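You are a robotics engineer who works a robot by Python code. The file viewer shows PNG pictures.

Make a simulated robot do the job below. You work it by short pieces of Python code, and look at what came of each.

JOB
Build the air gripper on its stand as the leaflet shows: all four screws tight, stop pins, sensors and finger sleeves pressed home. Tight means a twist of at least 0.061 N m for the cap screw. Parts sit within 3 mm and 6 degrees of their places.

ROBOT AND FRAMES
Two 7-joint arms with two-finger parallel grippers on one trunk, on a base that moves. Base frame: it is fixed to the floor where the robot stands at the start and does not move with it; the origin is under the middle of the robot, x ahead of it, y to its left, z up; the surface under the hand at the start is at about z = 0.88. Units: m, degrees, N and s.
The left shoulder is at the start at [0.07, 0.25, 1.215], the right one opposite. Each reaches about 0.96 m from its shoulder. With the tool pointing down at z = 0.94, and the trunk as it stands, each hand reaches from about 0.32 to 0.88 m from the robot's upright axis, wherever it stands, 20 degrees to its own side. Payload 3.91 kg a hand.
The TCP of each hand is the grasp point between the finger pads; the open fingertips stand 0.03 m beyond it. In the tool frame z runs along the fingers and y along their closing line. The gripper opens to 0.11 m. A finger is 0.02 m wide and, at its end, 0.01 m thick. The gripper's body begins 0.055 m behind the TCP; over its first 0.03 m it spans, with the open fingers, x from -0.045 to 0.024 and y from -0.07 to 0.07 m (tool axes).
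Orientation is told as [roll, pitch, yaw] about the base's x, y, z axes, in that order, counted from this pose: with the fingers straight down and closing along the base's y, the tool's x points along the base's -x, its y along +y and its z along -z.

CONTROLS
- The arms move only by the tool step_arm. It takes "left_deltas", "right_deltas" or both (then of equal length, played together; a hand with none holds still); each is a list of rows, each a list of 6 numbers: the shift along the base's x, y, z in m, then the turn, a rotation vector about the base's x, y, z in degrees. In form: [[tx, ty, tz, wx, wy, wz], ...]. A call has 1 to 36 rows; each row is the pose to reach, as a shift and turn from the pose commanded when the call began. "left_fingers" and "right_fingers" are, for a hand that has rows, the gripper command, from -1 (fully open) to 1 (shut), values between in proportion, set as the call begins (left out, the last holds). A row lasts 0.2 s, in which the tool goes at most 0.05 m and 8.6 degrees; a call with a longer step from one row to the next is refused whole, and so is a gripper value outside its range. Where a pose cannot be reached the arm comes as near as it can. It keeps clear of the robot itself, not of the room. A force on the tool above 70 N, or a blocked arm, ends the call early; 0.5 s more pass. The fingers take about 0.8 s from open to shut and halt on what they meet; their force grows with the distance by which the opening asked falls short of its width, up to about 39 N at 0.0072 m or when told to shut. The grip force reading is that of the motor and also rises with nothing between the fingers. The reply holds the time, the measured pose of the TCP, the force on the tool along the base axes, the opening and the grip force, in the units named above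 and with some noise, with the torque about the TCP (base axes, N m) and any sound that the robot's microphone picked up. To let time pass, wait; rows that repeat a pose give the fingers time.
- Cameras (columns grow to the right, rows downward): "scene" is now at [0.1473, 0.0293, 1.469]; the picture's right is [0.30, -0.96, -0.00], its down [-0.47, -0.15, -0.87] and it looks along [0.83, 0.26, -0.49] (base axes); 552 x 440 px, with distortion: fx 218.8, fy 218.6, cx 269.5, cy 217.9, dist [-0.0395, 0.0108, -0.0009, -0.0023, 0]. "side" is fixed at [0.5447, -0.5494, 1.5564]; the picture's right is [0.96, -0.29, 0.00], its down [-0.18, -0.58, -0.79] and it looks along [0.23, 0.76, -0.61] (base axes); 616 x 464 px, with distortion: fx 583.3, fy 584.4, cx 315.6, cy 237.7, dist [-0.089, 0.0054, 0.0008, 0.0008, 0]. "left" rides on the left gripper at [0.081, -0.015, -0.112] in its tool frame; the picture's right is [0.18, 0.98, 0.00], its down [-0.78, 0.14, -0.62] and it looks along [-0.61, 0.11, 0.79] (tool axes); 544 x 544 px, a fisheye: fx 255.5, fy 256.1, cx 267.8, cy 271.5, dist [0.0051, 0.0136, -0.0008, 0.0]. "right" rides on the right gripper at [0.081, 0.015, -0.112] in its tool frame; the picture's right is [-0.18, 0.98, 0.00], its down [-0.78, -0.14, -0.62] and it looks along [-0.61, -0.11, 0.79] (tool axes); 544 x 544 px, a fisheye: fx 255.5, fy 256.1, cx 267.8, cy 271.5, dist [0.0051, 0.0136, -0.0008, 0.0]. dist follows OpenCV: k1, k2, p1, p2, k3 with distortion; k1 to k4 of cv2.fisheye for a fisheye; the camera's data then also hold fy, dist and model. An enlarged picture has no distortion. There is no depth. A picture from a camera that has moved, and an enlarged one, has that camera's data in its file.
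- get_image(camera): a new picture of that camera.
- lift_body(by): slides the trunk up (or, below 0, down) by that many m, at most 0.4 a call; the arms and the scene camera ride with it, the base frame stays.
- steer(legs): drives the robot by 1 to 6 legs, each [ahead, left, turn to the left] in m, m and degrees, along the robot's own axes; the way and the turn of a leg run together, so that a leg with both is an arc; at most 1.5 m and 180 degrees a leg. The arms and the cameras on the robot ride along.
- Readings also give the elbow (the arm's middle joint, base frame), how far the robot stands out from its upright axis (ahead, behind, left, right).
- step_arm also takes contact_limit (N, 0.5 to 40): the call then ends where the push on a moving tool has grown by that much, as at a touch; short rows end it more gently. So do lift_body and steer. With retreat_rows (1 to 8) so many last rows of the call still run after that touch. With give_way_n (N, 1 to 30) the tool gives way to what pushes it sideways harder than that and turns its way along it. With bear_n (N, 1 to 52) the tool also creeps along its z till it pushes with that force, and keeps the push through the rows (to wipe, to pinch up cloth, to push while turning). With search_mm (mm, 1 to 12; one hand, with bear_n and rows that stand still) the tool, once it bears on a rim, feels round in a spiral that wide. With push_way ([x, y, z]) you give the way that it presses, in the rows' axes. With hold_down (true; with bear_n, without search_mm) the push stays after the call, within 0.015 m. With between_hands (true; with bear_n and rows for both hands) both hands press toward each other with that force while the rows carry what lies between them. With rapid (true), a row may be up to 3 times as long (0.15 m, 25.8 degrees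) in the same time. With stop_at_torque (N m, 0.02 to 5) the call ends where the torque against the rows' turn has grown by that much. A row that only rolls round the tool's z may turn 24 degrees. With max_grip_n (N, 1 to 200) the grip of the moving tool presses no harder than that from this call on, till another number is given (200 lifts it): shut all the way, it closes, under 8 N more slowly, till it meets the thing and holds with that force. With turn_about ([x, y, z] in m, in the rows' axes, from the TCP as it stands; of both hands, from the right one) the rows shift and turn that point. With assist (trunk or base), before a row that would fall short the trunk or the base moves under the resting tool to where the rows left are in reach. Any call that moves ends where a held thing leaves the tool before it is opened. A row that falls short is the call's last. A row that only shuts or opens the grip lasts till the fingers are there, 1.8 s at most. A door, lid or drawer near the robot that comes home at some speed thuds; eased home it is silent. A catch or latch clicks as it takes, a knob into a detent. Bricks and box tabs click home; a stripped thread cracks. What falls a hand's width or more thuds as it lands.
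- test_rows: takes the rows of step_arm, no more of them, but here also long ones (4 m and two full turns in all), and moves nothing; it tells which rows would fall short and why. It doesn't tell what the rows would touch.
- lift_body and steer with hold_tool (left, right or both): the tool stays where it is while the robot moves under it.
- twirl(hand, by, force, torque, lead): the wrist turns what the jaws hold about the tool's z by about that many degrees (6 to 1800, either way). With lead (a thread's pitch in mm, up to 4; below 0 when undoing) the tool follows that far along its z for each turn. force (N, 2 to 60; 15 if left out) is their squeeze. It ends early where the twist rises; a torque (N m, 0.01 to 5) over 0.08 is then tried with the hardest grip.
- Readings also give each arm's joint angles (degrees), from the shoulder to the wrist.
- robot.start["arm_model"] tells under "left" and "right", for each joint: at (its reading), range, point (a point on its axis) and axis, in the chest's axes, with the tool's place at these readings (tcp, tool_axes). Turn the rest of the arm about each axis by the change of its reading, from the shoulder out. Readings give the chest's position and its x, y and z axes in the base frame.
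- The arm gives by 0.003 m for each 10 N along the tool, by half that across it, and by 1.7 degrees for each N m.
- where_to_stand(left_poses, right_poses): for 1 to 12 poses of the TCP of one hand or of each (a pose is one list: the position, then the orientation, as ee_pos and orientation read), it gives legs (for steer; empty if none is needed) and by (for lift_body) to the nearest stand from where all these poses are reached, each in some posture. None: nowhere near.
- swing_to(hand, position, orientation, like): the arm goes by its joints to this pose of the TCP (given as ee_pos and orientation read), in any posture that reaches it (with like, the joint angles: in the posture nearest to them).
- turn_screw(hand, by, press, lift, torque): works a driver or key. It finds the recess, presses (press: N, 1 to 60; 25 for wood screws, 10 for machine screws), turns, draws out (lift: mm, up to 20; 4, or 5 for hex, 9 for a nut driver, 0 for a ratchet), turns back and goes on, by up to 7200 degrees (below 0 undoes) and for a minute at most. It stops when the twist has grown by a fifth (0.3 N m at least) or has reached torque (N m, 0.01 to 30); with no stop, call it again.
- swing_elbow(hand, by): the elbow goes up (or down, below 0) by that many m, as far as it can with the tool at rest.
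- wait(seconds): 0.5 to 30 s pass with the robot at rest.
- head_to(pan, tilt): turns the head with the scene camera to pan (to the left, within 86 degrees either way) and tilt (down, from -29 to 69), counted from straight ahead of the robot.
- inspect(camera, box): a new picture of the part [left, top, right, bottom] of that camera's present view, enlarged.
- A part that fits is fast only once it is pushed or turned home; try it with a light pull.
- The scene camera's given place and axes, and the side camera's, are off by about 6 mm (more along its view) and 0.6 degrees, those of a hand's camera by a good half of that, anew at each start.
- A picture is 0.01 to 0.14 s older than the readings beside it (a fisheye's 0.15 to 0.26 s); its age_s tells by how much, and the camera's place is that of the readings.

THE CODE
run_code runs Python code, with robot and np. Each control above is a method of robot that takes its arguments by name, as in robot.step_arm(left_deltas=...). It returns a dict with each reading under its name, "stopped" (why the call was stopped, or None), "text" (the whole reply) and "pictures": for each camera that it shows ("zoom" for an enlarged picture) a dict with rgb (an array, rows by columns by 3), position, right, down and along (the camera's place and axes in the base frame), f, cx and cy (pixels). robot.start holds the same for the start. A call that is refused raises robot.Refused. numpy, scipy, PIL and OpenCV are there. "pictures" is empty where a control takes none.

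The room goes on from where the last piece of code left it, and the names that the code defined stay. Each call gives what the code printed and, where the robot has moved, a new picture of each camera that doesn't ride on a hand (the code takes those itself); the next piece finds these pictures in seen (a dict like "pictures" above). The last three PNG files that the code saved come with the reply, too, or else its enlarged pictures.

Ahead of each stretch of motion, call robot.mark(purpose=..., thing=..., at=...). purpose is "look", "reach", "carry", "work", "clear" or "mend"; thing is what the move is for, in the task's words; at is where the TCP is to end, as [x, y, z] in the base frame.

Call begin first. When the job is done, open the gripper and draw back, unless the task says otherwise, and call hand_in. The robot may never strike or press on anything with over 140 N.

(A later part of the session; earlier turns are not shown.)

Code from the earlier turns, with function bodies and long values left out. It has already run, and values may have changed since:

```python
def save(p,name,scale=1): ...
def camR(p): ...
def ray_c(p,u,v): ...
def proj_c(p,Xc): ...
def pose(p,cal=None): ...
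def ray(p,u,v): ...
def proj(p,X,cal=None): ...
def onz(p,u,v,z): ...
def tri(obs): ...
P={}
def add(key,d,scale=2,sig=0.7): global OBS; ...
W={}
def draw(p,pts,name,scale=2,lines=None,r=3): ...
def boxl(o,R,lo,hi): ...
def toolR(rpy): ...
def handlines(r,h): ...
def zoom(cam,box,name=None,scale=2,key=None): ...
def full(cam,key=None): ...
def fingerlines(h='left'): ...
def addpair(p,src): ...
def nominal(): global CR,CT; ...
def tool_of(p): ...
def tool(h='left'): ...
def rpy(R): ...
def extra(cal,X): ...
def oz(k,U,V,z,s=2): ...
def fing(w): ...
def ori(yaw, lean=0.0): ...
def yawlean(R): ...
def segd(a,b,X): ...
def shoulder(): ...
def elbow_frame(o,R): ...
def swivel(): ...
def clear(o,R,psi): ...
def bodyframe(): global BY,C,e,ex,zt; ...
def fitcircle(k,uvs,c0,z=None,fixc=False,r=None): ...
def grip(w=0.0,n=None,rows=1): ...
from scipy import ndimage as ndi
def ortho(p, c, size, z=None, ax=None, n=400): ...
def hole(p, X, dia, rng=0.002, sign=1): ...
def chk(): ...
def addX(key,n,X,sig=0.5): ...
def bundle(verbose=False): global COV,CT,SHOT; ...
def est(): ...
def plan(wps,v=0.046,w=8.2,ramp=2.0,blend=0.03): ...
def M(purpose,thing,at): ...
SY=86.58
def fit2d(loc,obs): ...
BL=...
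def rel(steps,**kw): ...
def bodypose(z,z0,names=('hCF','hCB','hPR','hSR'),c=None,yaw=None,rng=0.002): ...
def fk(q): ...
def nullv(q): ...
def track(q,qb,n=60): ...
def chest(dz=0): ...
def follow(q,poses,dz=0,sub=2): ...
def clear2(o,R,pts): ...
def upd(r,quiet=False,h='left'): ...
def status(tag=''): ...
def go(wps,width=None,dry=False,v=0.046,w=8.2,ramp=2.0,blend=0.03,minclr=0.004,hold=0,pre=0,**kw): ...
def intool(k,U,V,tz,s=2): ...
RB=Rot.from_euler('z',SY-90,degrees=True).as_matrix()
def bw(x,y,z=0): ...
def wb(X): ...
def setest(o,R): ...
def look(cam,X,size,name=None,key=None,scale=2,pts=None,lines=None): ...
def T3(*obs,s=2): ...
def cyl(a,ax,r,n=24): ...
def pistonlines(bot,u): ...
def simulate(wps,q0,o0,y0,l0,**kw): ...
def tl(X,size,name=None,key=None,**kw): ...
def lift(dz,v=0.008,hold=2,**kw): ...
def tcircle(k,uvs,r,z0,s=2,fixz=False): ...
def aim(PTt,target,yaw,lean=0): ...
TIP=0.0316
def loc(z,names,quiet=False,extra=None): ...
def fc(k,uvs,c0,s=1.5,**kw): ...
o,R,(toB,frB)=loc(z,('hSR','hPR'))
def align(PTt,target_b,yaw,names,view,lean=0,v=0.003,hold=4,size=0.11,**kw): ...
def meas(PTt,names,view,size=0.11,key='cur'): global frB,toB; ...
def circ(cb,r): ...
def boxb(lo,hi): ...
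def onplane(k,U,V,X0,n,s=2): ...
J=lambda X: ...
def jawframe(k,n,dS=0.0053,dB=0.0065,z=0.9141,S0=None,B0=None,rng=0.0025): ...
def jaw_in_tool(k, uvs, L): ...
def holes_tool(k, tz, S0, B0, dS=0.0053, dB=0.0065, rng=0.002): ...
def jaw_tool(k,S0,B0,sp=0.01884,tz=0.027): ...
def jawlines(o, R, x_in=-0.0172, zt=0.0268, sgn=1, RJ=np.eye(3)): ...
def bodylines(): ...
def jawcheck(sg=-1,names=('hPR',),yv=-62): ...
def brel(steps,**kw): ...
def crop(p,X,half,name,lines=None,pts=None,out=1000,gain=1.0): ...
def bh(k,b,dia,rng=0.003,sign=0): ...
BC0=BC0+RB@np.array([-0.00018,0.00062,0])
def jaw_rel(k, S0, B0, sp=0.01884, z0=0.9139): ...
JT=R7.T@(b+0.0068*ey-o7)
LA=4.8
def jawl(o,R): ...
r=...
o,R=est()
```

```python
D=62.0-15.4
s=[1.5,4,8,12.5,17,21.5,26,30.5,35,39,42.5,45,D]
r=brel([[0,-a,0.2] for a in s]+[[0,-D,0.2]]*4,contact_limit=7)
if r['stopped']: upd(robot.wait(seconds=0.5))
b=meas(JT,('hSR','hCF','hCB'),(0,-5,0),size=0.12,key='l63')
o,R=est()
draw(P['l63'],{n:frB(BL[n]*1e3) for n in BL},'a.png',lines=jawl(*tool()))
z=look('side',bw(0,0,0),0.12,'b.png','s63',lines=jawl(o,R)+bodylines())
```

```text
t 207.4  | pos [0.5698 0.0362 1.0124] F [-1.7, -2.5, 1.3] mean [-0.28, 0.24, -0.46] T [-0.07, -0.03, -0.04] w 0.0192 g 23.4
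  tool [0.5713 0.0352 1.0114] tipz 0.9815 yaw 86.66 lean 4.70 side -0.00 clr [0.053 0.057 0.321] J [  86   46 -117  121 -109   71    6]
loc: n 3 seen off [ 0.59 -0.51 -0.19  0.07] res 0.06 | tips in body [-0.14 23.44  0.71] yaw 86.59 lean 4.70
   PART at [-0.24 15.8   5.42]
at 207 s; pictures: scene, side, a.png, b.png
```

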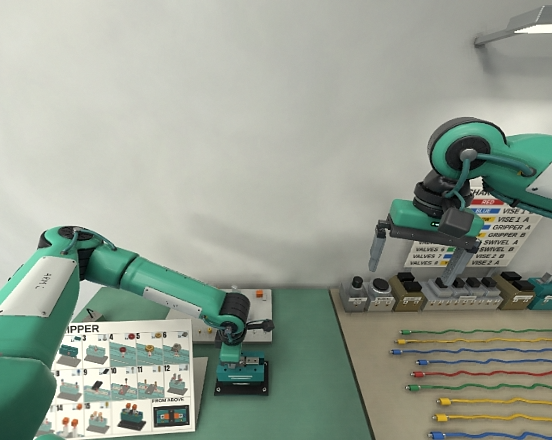

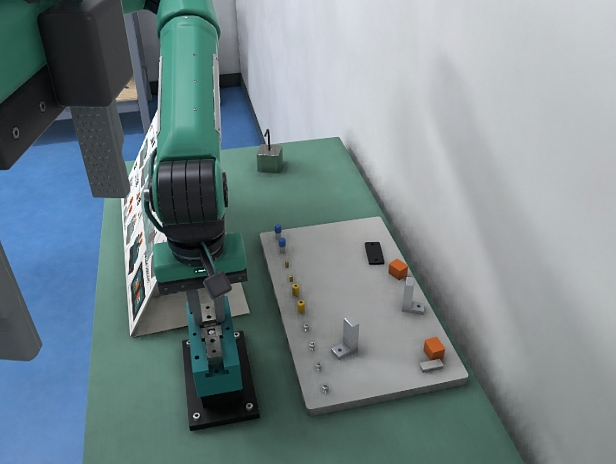

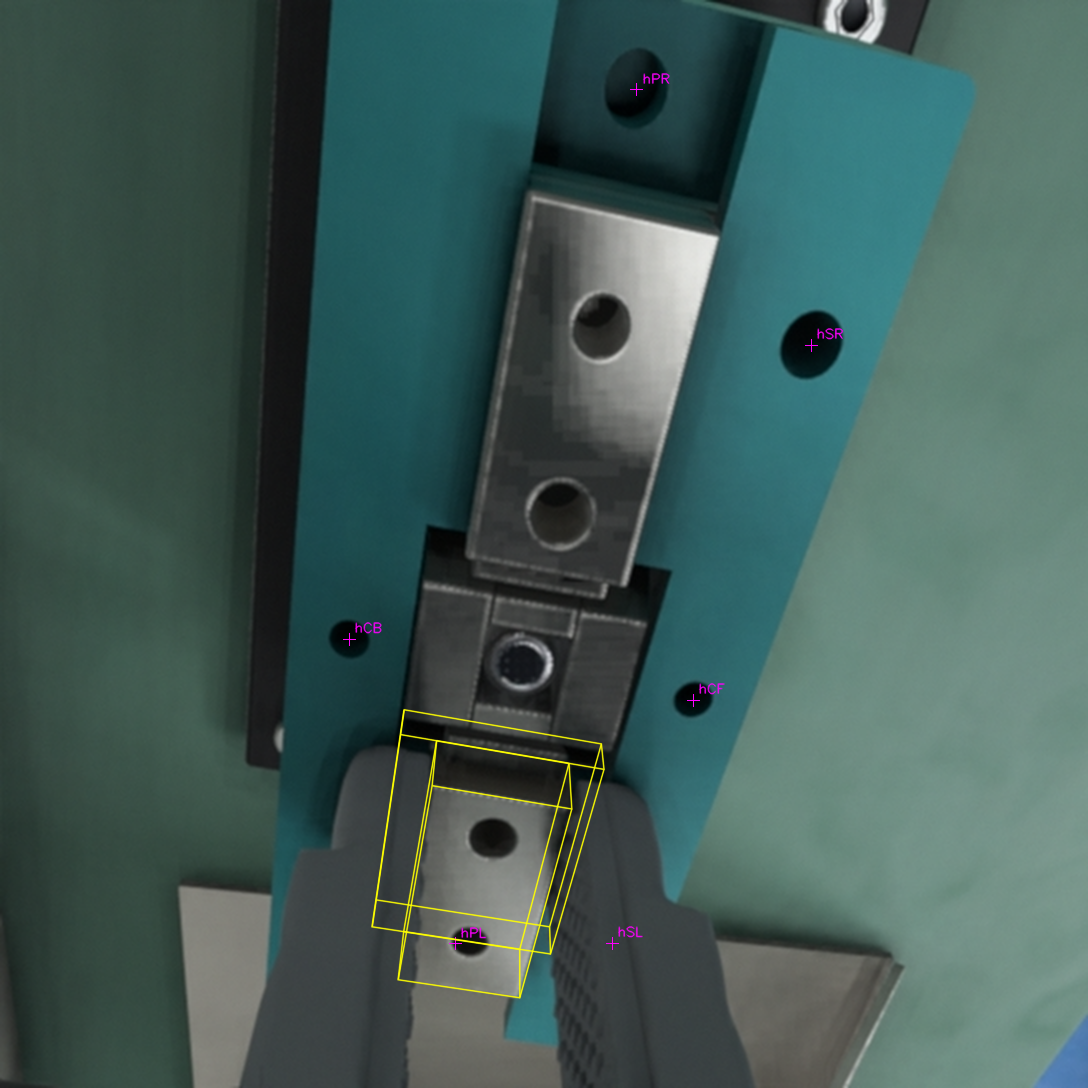

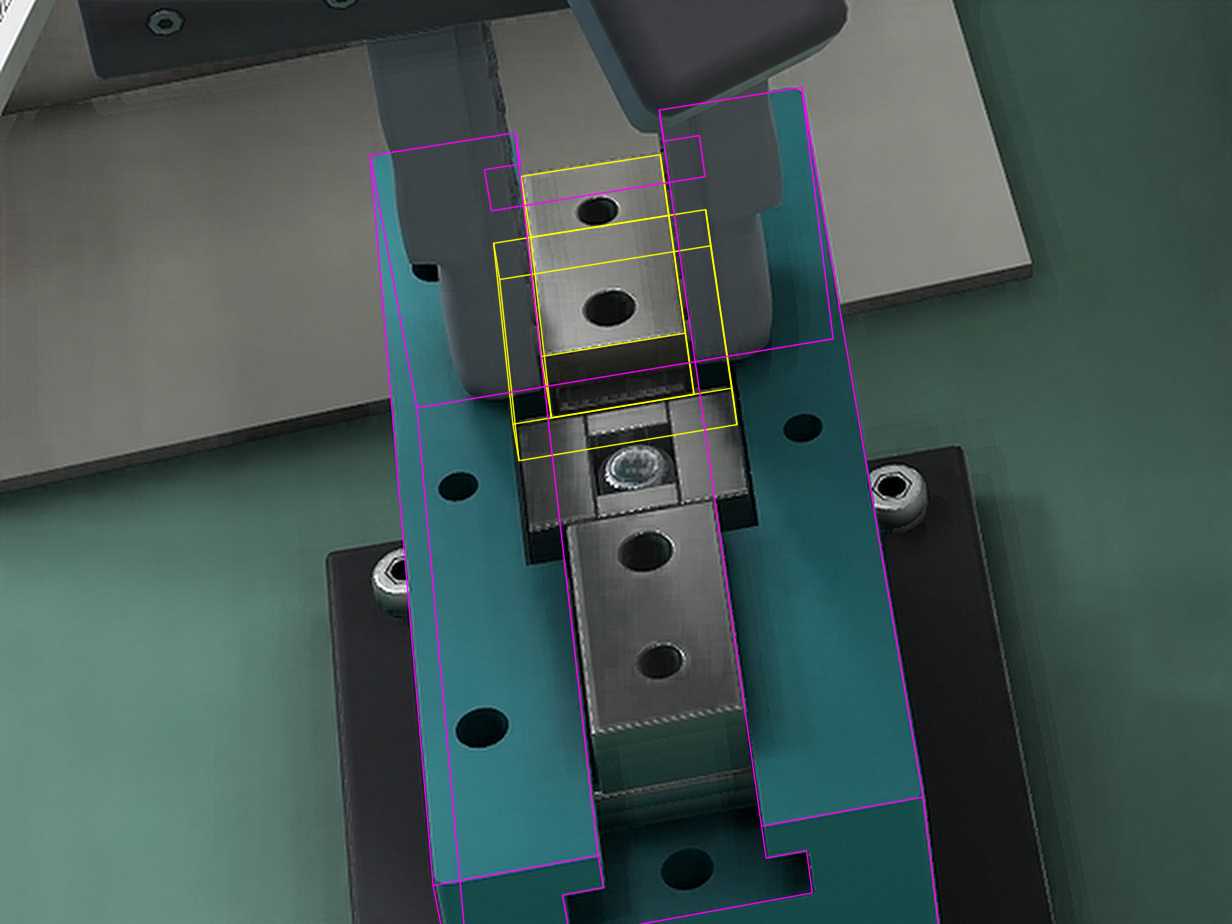

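```python
BC0=BC0+RB@np.array([0,-0.0004,0])
z=look('side',[0.729,0.277,0.91],0.09,'a.png','s64',pts={'st1':W['st1'],'st2':W['st2']})
z=look('right',[0.729,0.277,0.91],0.1,'b.png','r64',pts={'st1':W['st1'],'st2':W['st2']})
for k in ('leaf','leaf2'): print(k in P)
print([k for k in P if 'leaf' in k.lower() or 'lf' in k.lower()])
z=look('scene',[0.50,0.42,0.985],0.14,'c.png')
```

```text
False
False
['leaf_top']
at 207 s; pictures: a.png, b.png, c.png
```

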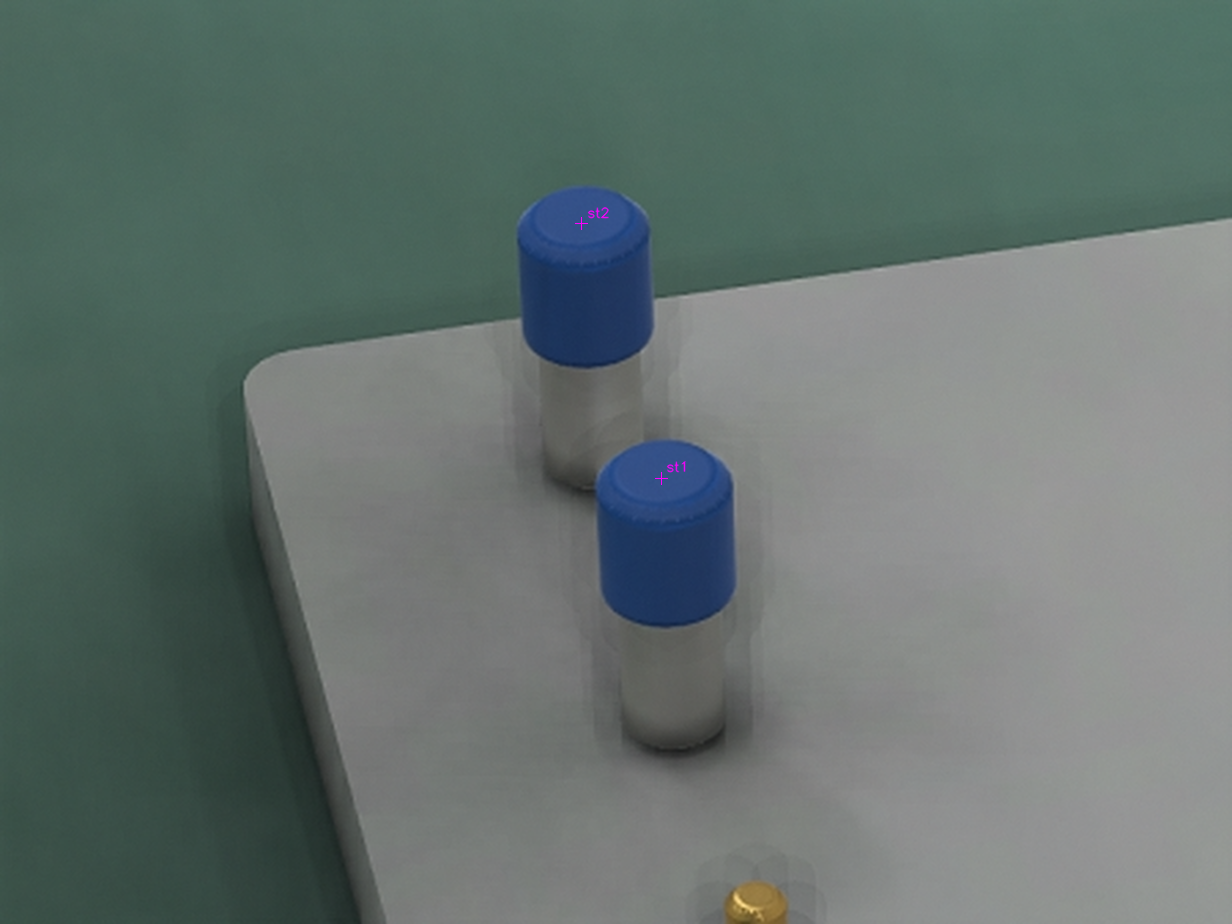

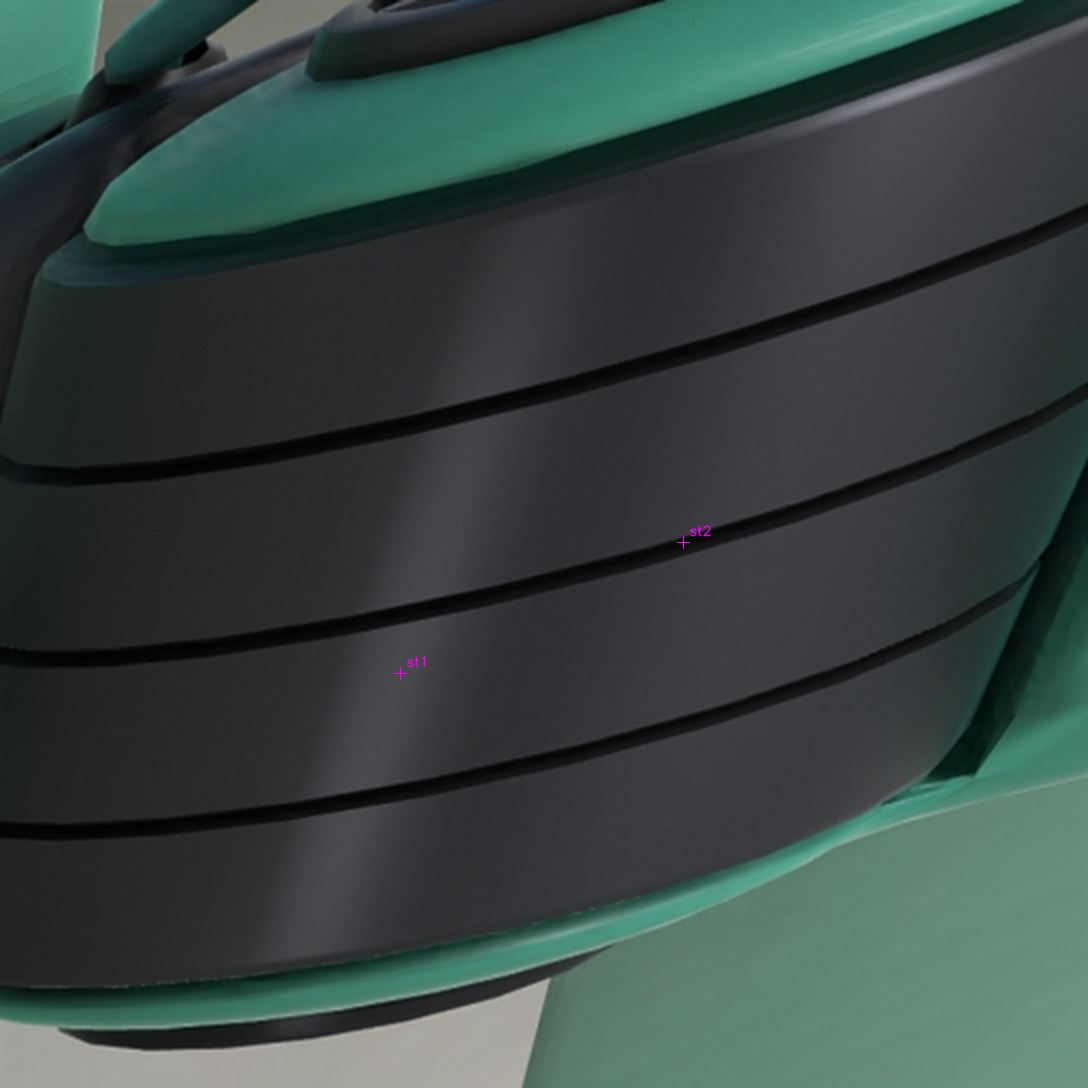

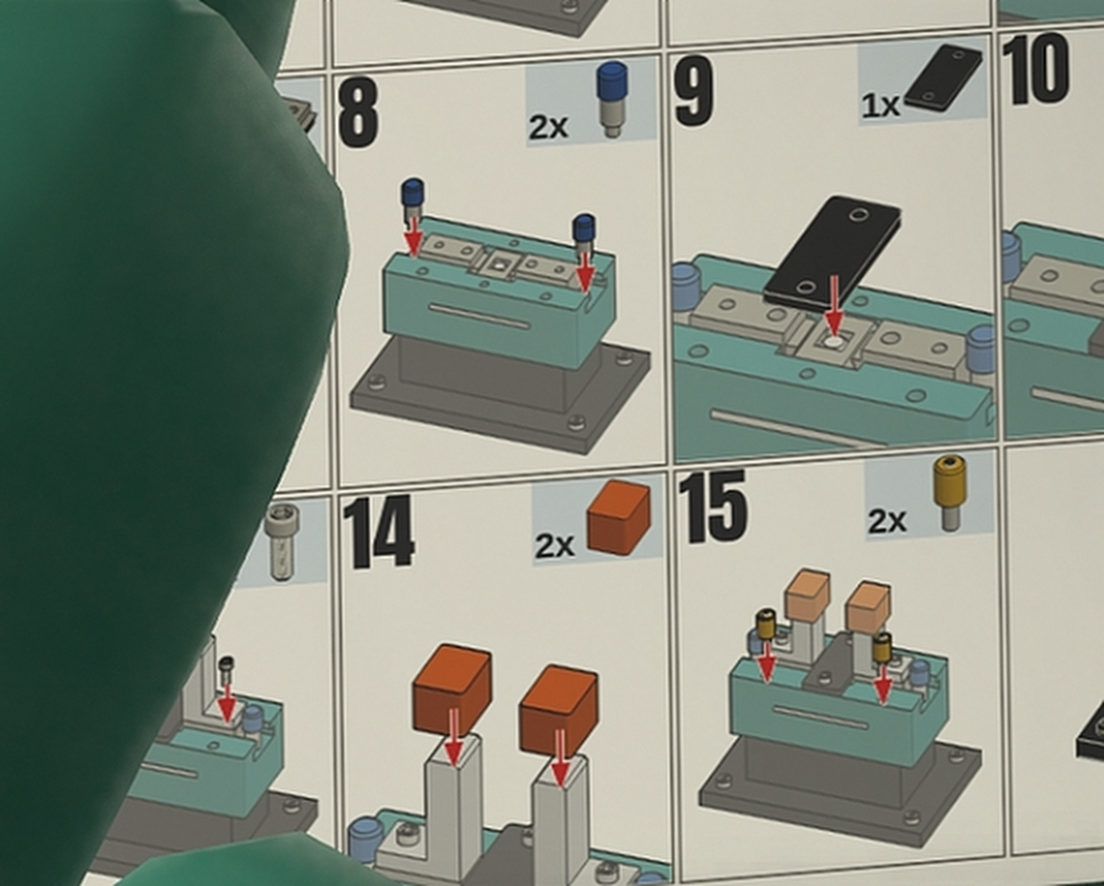

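```python
k='s64'
for nm,top,l,r_,bl,br,bf,hb in [('st1',(665,474),(597,490),(734,485),(622,715),(725,708),(675,749),(669,626)),('st2',(584,220),(518,238),(650,232),(542,455),(643,450),(594,490),(589,366))]:
    B=(oz(k,*bl,0.8955)+oz(k,*br,0.8955))/2; dS=np.linalg.norm(oz(k,*bl,0.8955)-oz(k,*br,0.8955))
    F=oz(k,*bf,0.8955); c,d=ray(P[k],bf[0]/2,bf[1]/2); h=d[:2]/np.linalg.norm(d[:2]); C=F[:2]+h*dS/2
    n=np.r_[h,0]; T=onplane(k,*top,np.r_[C,0],n); dH=np.linalg.norm(onplane(k,*l,np.r_[C,0],n)-onplane(k,*r_,np.r_[C,0],n))
    HBz=onplane(k,*hb,np.r_[C-h*dH/2,0],n)
    print(nm,'centre',C,'shank',dS,'top',T,'head',dH,'head bottom',HBz[2])
o,R=tool()
M('clear','jaw',o+[0,0,0.02])
grip(0.028,200)
hv=np.array([0.7277,0.2562,0.9245+0.008+TIP])
M('reach','stop pin',hv)
wps=[(o+[0,0,0.025],SY,4),(np.array([0.69,0.07,1.04]),SY,0),(np.array([0.728,0.235,1.0]),SY,0),(hv,SY,0)]
go(wps,blend=[0.02,0.05,0.03],dry=True)
```

```text
st1 centre [0.7275 0.2548] shank 0.009892994363292636 top [0.7277 0.2548 0.9248] head 0.012914806827757173 head bottom 0.911682301570483
st2 centre [0.7298 0.2965] shank 0.009980131673750035 top [0.7301 0.2964 0.9248] head 0.012830458826714021 head bottom 0.9118548956207524
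t 208.1  | pos [0.5701 0.0366 1.0127] F [-0.3, 0.1, 2.8] mean [-0.3, -0.91, 2.89] T [-0.04, -0.01, 0.0] w 0.028 g 0.5
  tool [0.5706 0.0354 1.012 ] tipz 0.9821 yaw 86.57 lean 4.98 side 0.11 clr [0.054 0.057 0.322] J [  86   46 -117  121 -109   71    6]
rows 10 min clr arm/hand/wall [0.048 0.037 0.177] reach 0.544 joint margin [ 81.  70.  28.  23.  56.  44. 129.]
every row is in reach
at 208 s; pictures: scene, side
```

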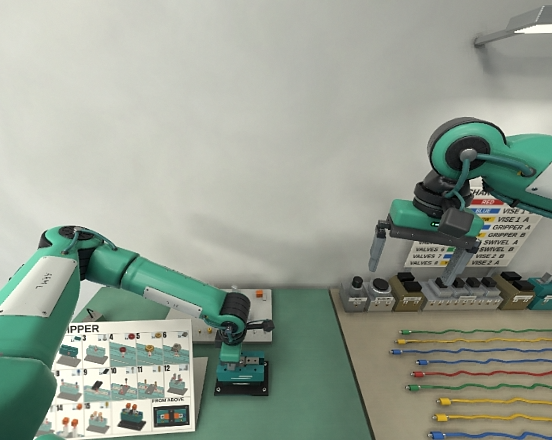

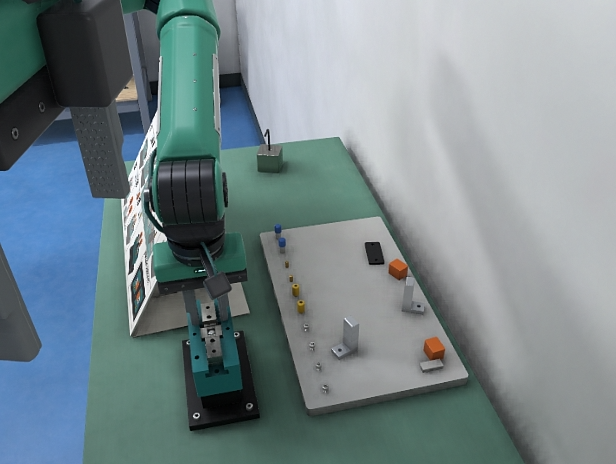

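```python
from scipy.spatial import ConvexHull
from scipy.optimize import minimize
def hull_pts(p,C,ax,prof,n=90):
    pts=np.vstack([cyl(C+np.array(ax)*h,ax,r,48)[:-1] for r,h in prof]); uv=proj(p,pts); H=uv[ConvexHull(uv).vertices]
    H=np.vstack([H,H[:1]]); s=np.r_[0,np.cumsum(np.linalg.norm(np.diff(H,axis=0),axis=1))]; t=np.linspace(0,s[-1],n,endpoint=False)
    f=lambda t: np.c_[np.interp(t%s[-1],s,H[:,0]),np.interp(t%s[-1],s,H[:,1])]
    Q=f(t); T=f(t+0.5)-f(t-0.5); T/=np.linalg.norm(T,axis=1)[:,None]; N=np.c_[T[:,1],-T[:,0]]
    N*=np.sign(((Q-Q.mean(0))*N).sum(1))[:,None]; return Q,N
def chan(p,kind):
    im=p['rgb'].astype(float); s=im.sum(2)+30
    if kind=='blue': return (im[...,2]-im[...,0])/s*300
    if kind=='yellow': return (im[...,0]-im[...,2])/s*300
    if kind=='bright': return im.mean(2)
    if kind=='dark': return -im.mean(2)
def fitrev(p,C0,prof,kind,ax=(0,0,1),free=2,rng=0.003,name=None,basis=np.eye(3)):
    G=ndi.gaussian_filter(chan(p,kind),0.8); ax=np.array(ax,float)
    def sc(x):
        C=C0+basis@np.r_[x,np.zeros(3-len(x))]*1e-3; Q,N=hull_pts(p,C,ax,prof)
        g=lambda U: ndi.map_coordinates(G,[U[:,1],U[:,0]],order=1,mode='nearest')
        d=g(Q-1.2*N)-g(Q+1.2*N); return (np.sign(d)*np.sqrt(np.abs(d))).mean()
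    gs=np.arange(-rng*1e3,rng*1e3+1e-6,0.4); b=max((sc([a,c]),a,c) for a in gs for c in gs)
    x0=np.r_[b[1:],np.zeros(free-2)]
    s=minimize(lambda x:-sc(x),x0,method='Nelder-Mead',options=dict(initial_simplex=x0+np.r_[np.zeros((1,free)),0.3*np.eye(free)],xatol=0.01,fatol=1e-4))
    C=C0+basis@np.r_[s.x,np.zeros(3-free)]*1e-3
    if name: crop(p,C,110,name,lines=[cyl(C+ax*h,ax,r,48) for r,h in prof])
    return C,-s.fun
PINP=[(0.0050,0),(0.0060,-0.0005),(0.00645,-0.0015),(0.00645,-0.0120),(0.0058,-0.0130)]
W['st1']=np.array([0.7276,0.2552,0.9247]); W['st2']=np.array([0.7300,0.2968,0.9247])
g=W['st1']+[0,0,-0.0085+TIP]
M('reach','stop pin',g)
wps=[(o+[0,0,0.025],SY,4),(np.array([0.69,0.07,1.04]),SY,0),(g+[0,-0.005,0.055],SY,0),(g+[0,0,0.02],SY,0),(g,SY,0)]
go(wps,blend=[0.02,0.05,0.03,0.005],ramp=3,hold=5)
z=tl([0,0,0.035],0.07,None,'l65')
C,s=fitrev(z,W['st1'],PINP,'blue',name='a.png'); o,R=tool(); print(C,s,'top - tips',((C-o-TIP*R[:,2])*1e3).round(2))
z=look('side',W['st1'],0.07,'b.png','s65',lines=fingerlines())
```

```text
t 212.1  | pos [0.7284 0.2569 0.947 ] F [-1.0, 0.2, 0.8] mean [0.0, 0.16, -0.02] T [-0.02, 0.02, -0.02] w 0.028 g 0.0
  tool [0.7286 0.2553 0.9463] tipz 0.9163 yaw 86.48 lean -0.01 side -0.21 clr [0.038 0.085 0.177] J [  82   67 -119   95  -98   54  -42]
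   miss mm [ 0.96  0.12 -1.55]
[0.728  0.254  0.9247] 5.78332275047423 top - tips [-0.63 -1.31 10.05]
at 212 s; pictures: scene, side, a.png, b.png
```

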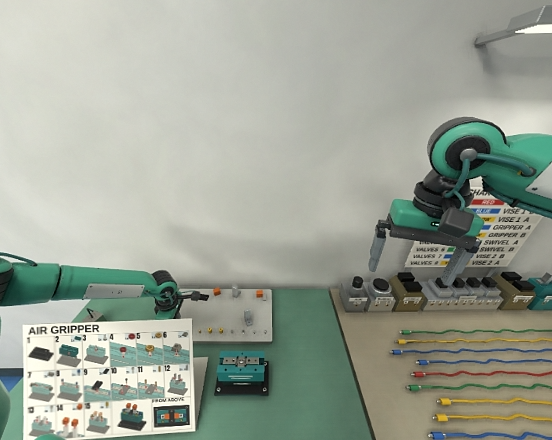

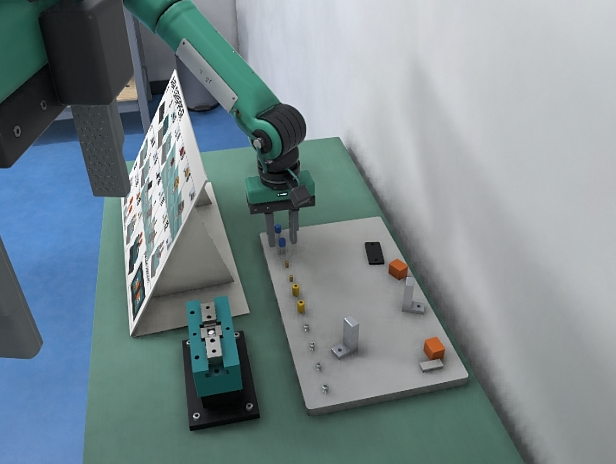

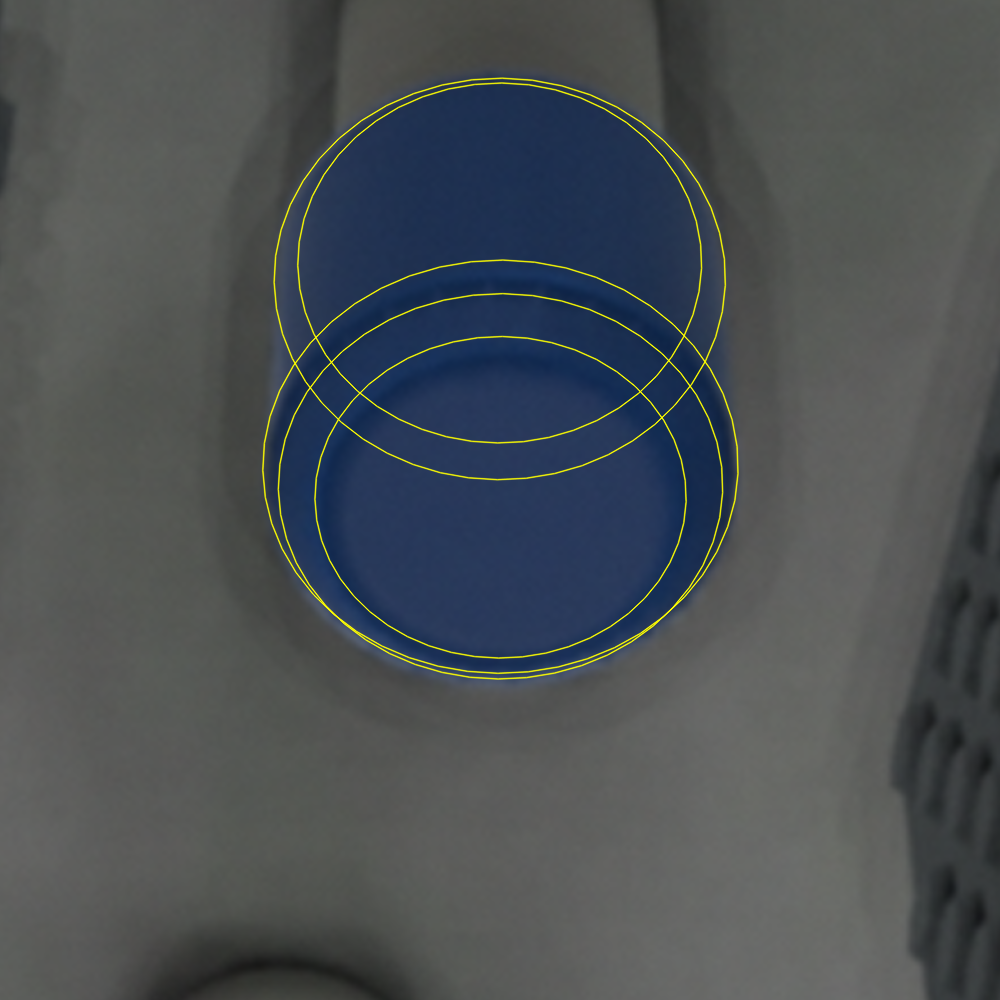

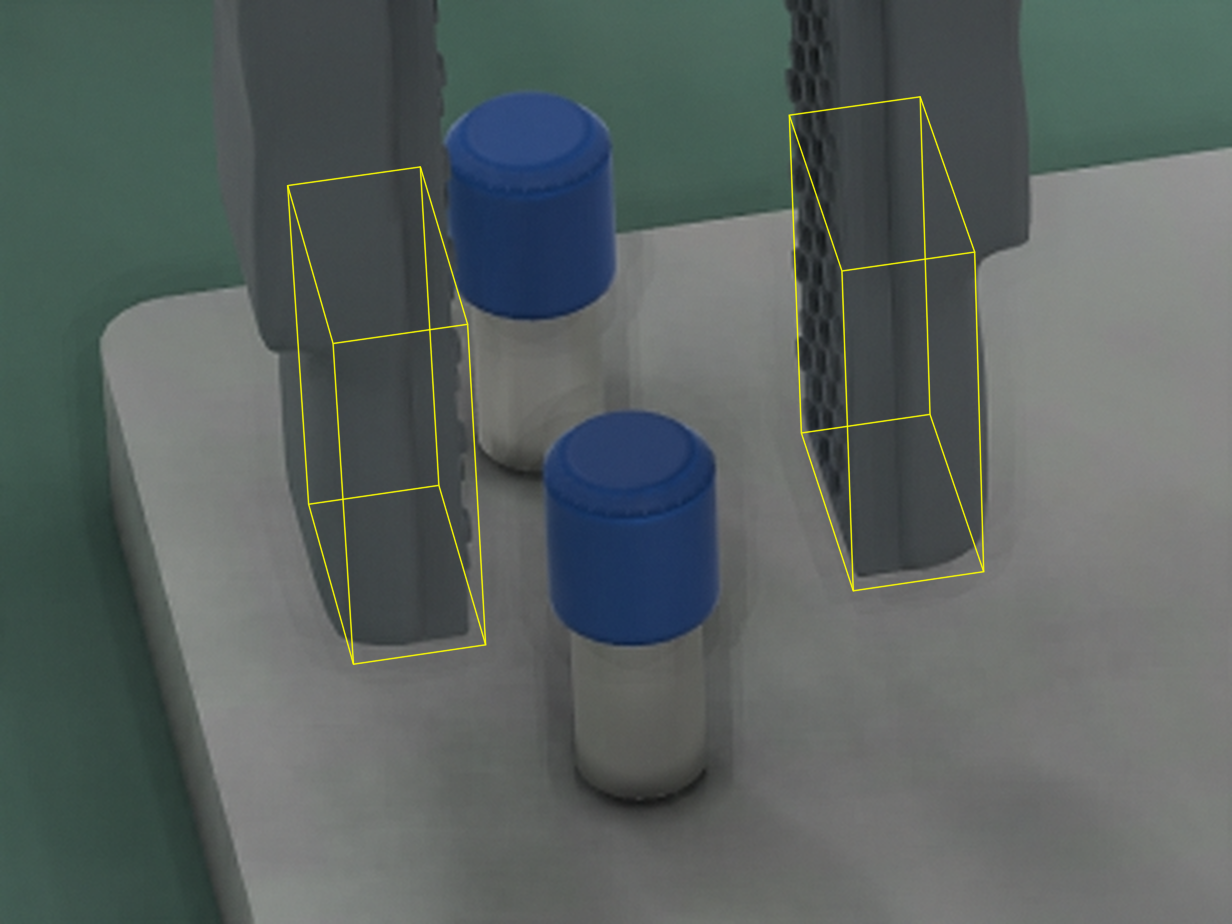

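```python
rel([[-0.0006,0,0.0013]]*2)
grip(0,30,rows=3)
z=tl([0,0,0.04],0.07,None,'l66')
C,s=fitrev(z,W['st1'],PINP,'blue',free=3); o,R=tool(); print(C,s,'in tool',(R.T@(C-o)*1e3).round(2))
C,s=fitrev(z,W['st1'],PINP,'blue',free=2); print(C,s,'in tool',(R.T@(C-o)*1e3).round(2)); AXT=R.T@np.array([0,0,1.]); TOPT=R.T@(C-o)
M('carry','stop pin',o+[0,0,0.025])
lift(0.025,v=0.006,hold=3,contact_limit=12)
z=tl([0,0,0.045],0.07,'a.png','l67')
z=look('side',tool()[0]-[0,0,0.04],0.07,'b.png','s67')
```

```text
t 212.7  | pos [0.7271 0.2549 0.9492] F [0.5, -0.7, -0.2] mean None T [0.03, 0.02, 0.0] w 0.028 g 0.1
  tool [0.7267 0.2546 0.9491] tipz 0.9191 yaw 86.51 lean -0.12 side -0.15 clr [0.039 0.084 0.179] J [  82   67 -119   95  -98   54  -42]
t 213.8  | pos [0.7273 0.2557 0.95  ] F [0.6, 1.4, 0.4] mean [-0.2, 0.06, 0.27] T [-0.02, 0.03, 0.04] w 0.0111 g 24.1
  tool [0.7272 0.2549 0.9486] tipz 0.9186 yaw 86.47 lean -0.17 side 0.03 clr [0.039 0.085 0.178] J [  82   67 -119   95  -97   54  -42]
[0.7274 0.2544 0.9251] 4.307020821406578 in tool [ 0.45 -0.26 23.49]
[0.7273 0.2546 0.9247] 4.302160841608036 in tool [ 0.23 -0.2  23.89]
t 216.1  | pos [0.7271 0.2559 0.9732] F [1.0, -0.2, -1.2] mean [-0.08, -0.1, -0.14] T [-0.04, -0.03, 0.02] w 0.0112 g 24.8
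  tool [0.7282 0.2553 0.9735] tipz 0.9435 yaw 86.56 lean -0.12 side -0.06 clr [0.053 0.086 0.177] J [  85   69 -118   97  -97   57  -42]
   miss mm [ 1.06  0.37 -0.05]
at 216 s; pictures: scene, side, a.png, b.png
```

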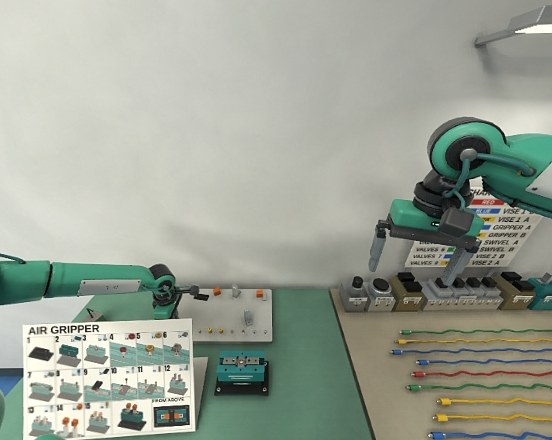

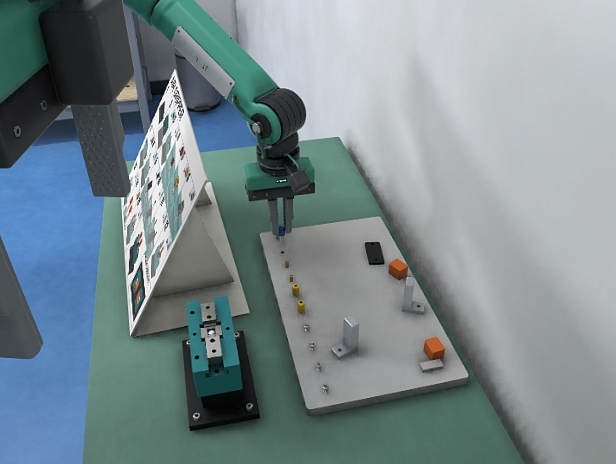

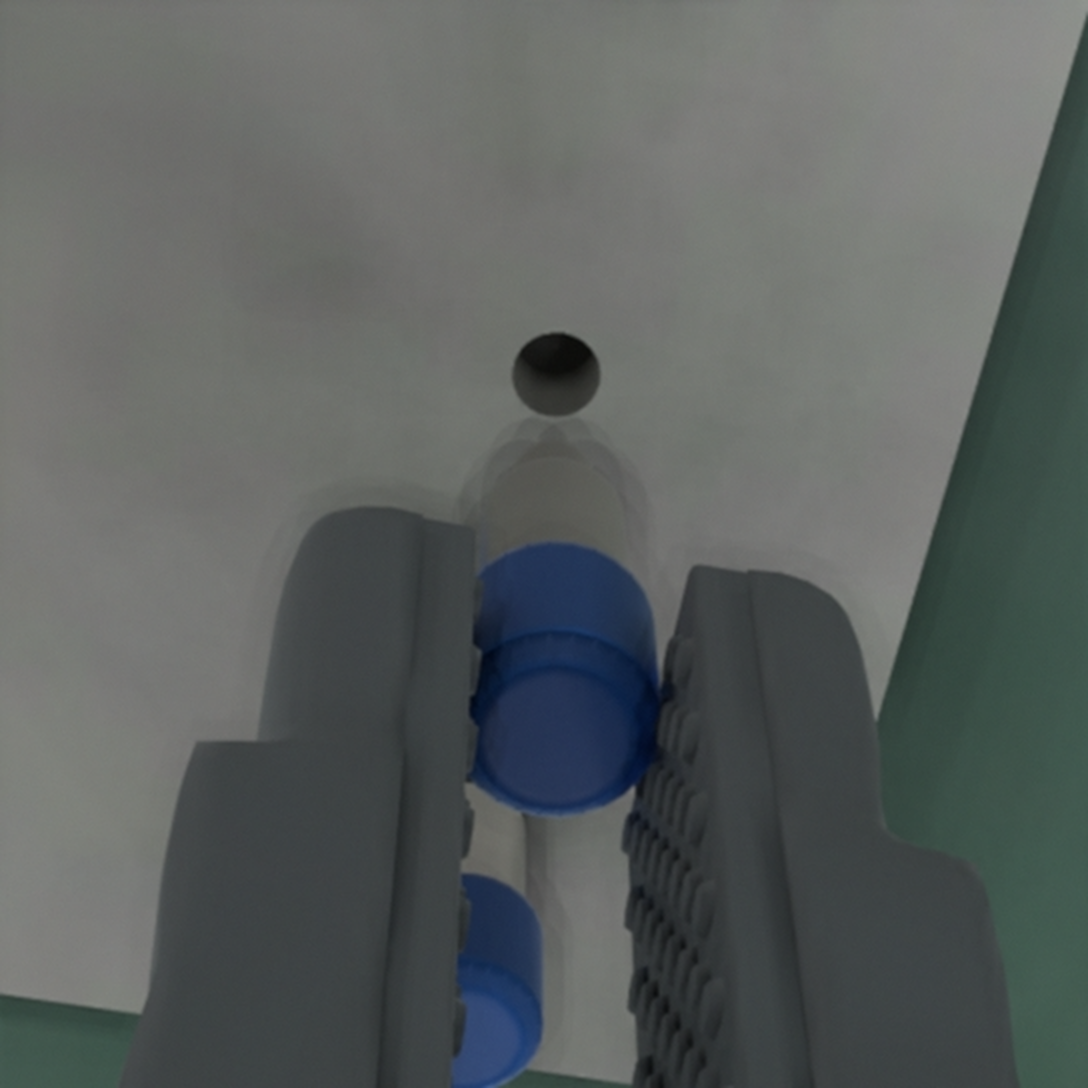

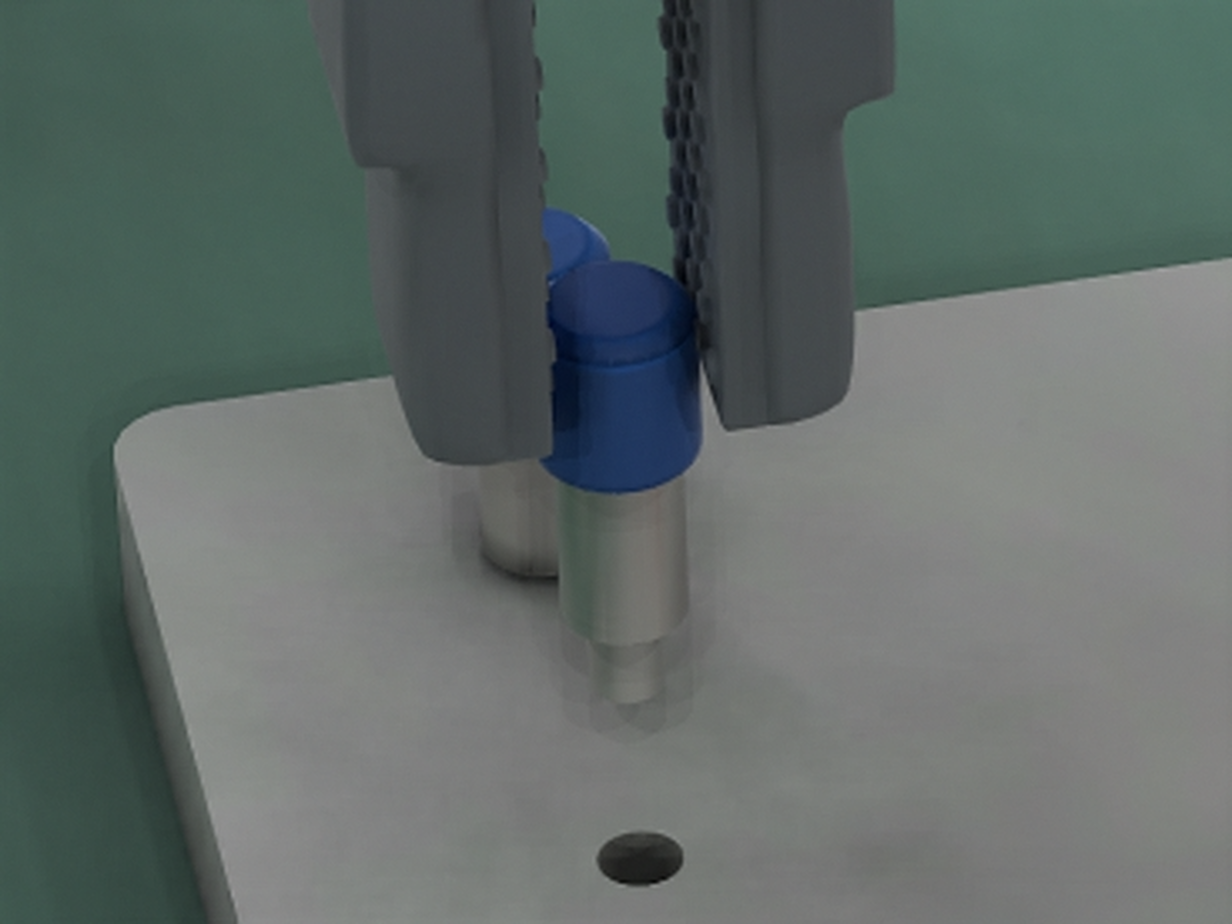

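```python
o,R=tool()
TOPT=np.array([0.00035,-0.0002,0.0237]); AXT=np.array([0,0,-1.])
def pinlines(o,R,top=None,ax=None):
    top=TOPT if top is None else top; ax=AXT if ax is None else ax
    return [cyl(o+R@(top+ax*h),R@ax,r,32) for r,h in [(0.005,0),(0.00645,-0.0015),(0.00645,-0.0125),(0.005,-0.0292),(0.003,-0.0292),(0.003,-0.0365)]]
crop(P['l67'],o+R@np.array([0,0,0.042]),130,'a.png',lines=pinlines(o,R),gain=1.3)
crop(P['s67'],o+R@np.array([0,0,0.042]),150,'b.png',lines=pinlines(o,R),gain=1.3)
PT=TOPT+AXT*-0.0372
tg=aim(PT,bw(0,58.8,5),SY)
M('carry','stop pin',tg)
wps=[(np.array([0.725,0.20,1.02]),SY,0),(np.array([0.69,0.075,1.058]),SY,0),(tg+[0.012,0,0.012],SY,0),(tg,SY,0)]
go(wps,v=0.024,ramp=3,blend=[0.04,0.05,0.01],dry=True)
```

```text
rows 17 min clr arm/hand/wall [0.055 0.013 0.177] reach 0.538 joint margin [ 79.  78.  29.  18.  56.  46. 130.]
every row is in reach
at 216 s; pictures: scene, side, a.png, b.png
```

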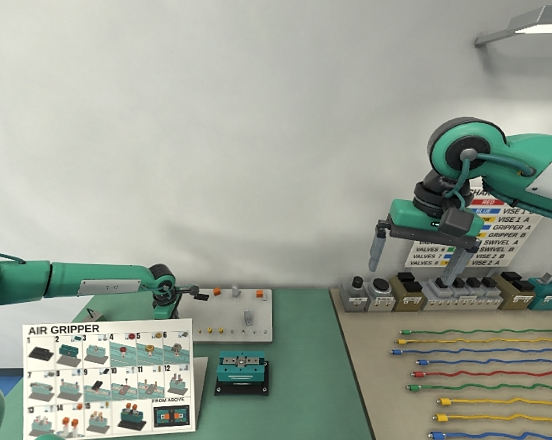

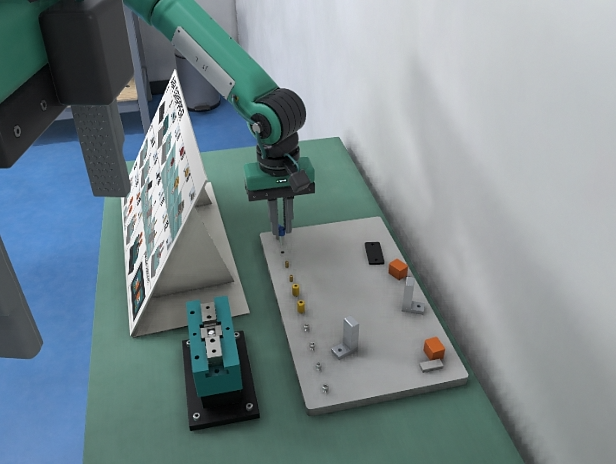

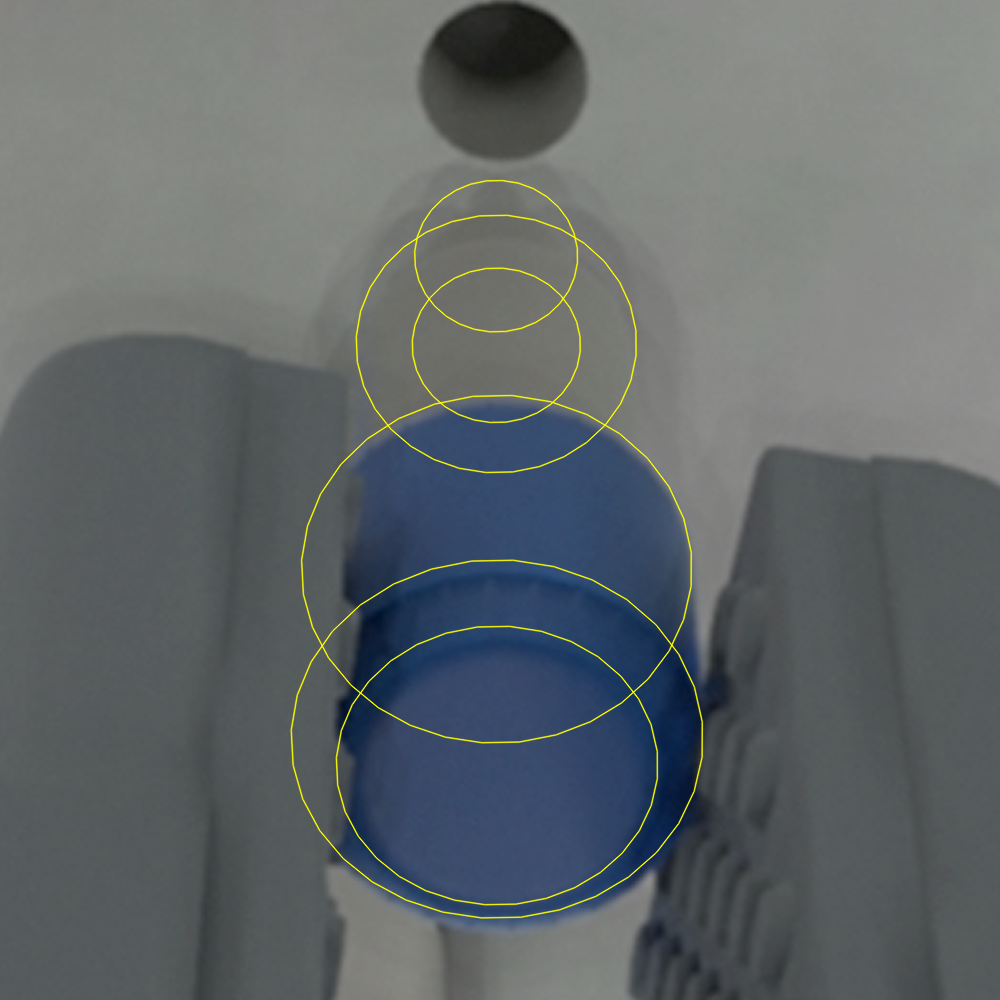

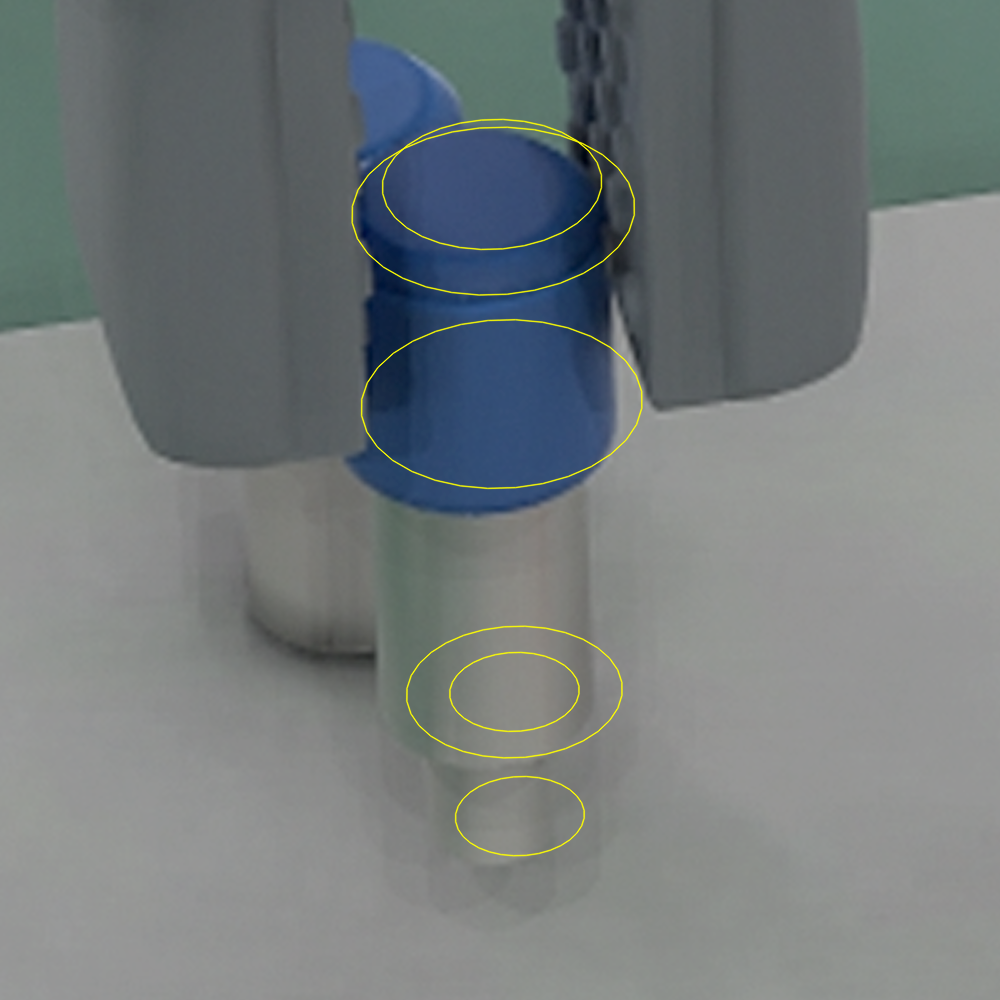

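```python
TOPT=np.array([0.0,-0.00015,0.0237]); PT=TOPT+AXT*-0.0372+[-0.0002,0,0]
go(wps,v=0.024,ramp=3,blend=[0.04,0.05,0.01],hold=5)
b=meas(PT,('hSL','hCF','hCB','hSR'),(0,15,0),size=0.14,key='l68')
draw(P['l68'],{n:frB(BL[n]*1e3) for n in BL},'a.png',lines=pinlines(*tool()))
z=look('side',bw(0,55,10),0.08,'b.png','s68',lines=pinlines(*est())+bodylines())
```

```text
rows 17 min clr arm/hand/wall [0.055 0.013 0.177] reach 0.538 joint margin [ 79.  78.  29.  18.  56.  46. 130.]
t 220.6  | pos [0.5725 0.0744 1.0454] F [0.6, -0.9, 0.2] mean [-0.35, -0.06, -0.1] T [-0.03, -0.01, 0.02] w 0.0112 g 24.5
  tool [0.5708 0.073  1.0445] tipz 1.0145 yaw 86.50 lean -0.11 side 0.01 clr [0.061 0.015 0.324] J [  88   57 -116  126 -108   69    0]
   miss mm [-2.18 -0.63 -0.83]
loc: n 4 seen off [-1.71 -0.4  -0.39  0.04] res 0.05 | tips in body [-0.62 58.83 33.87] yaw 86.46 lean -0.11
   PART at [-0.47 58.98  4.56]
at 221 s; pictures: scene, side, a.png, b.png
```

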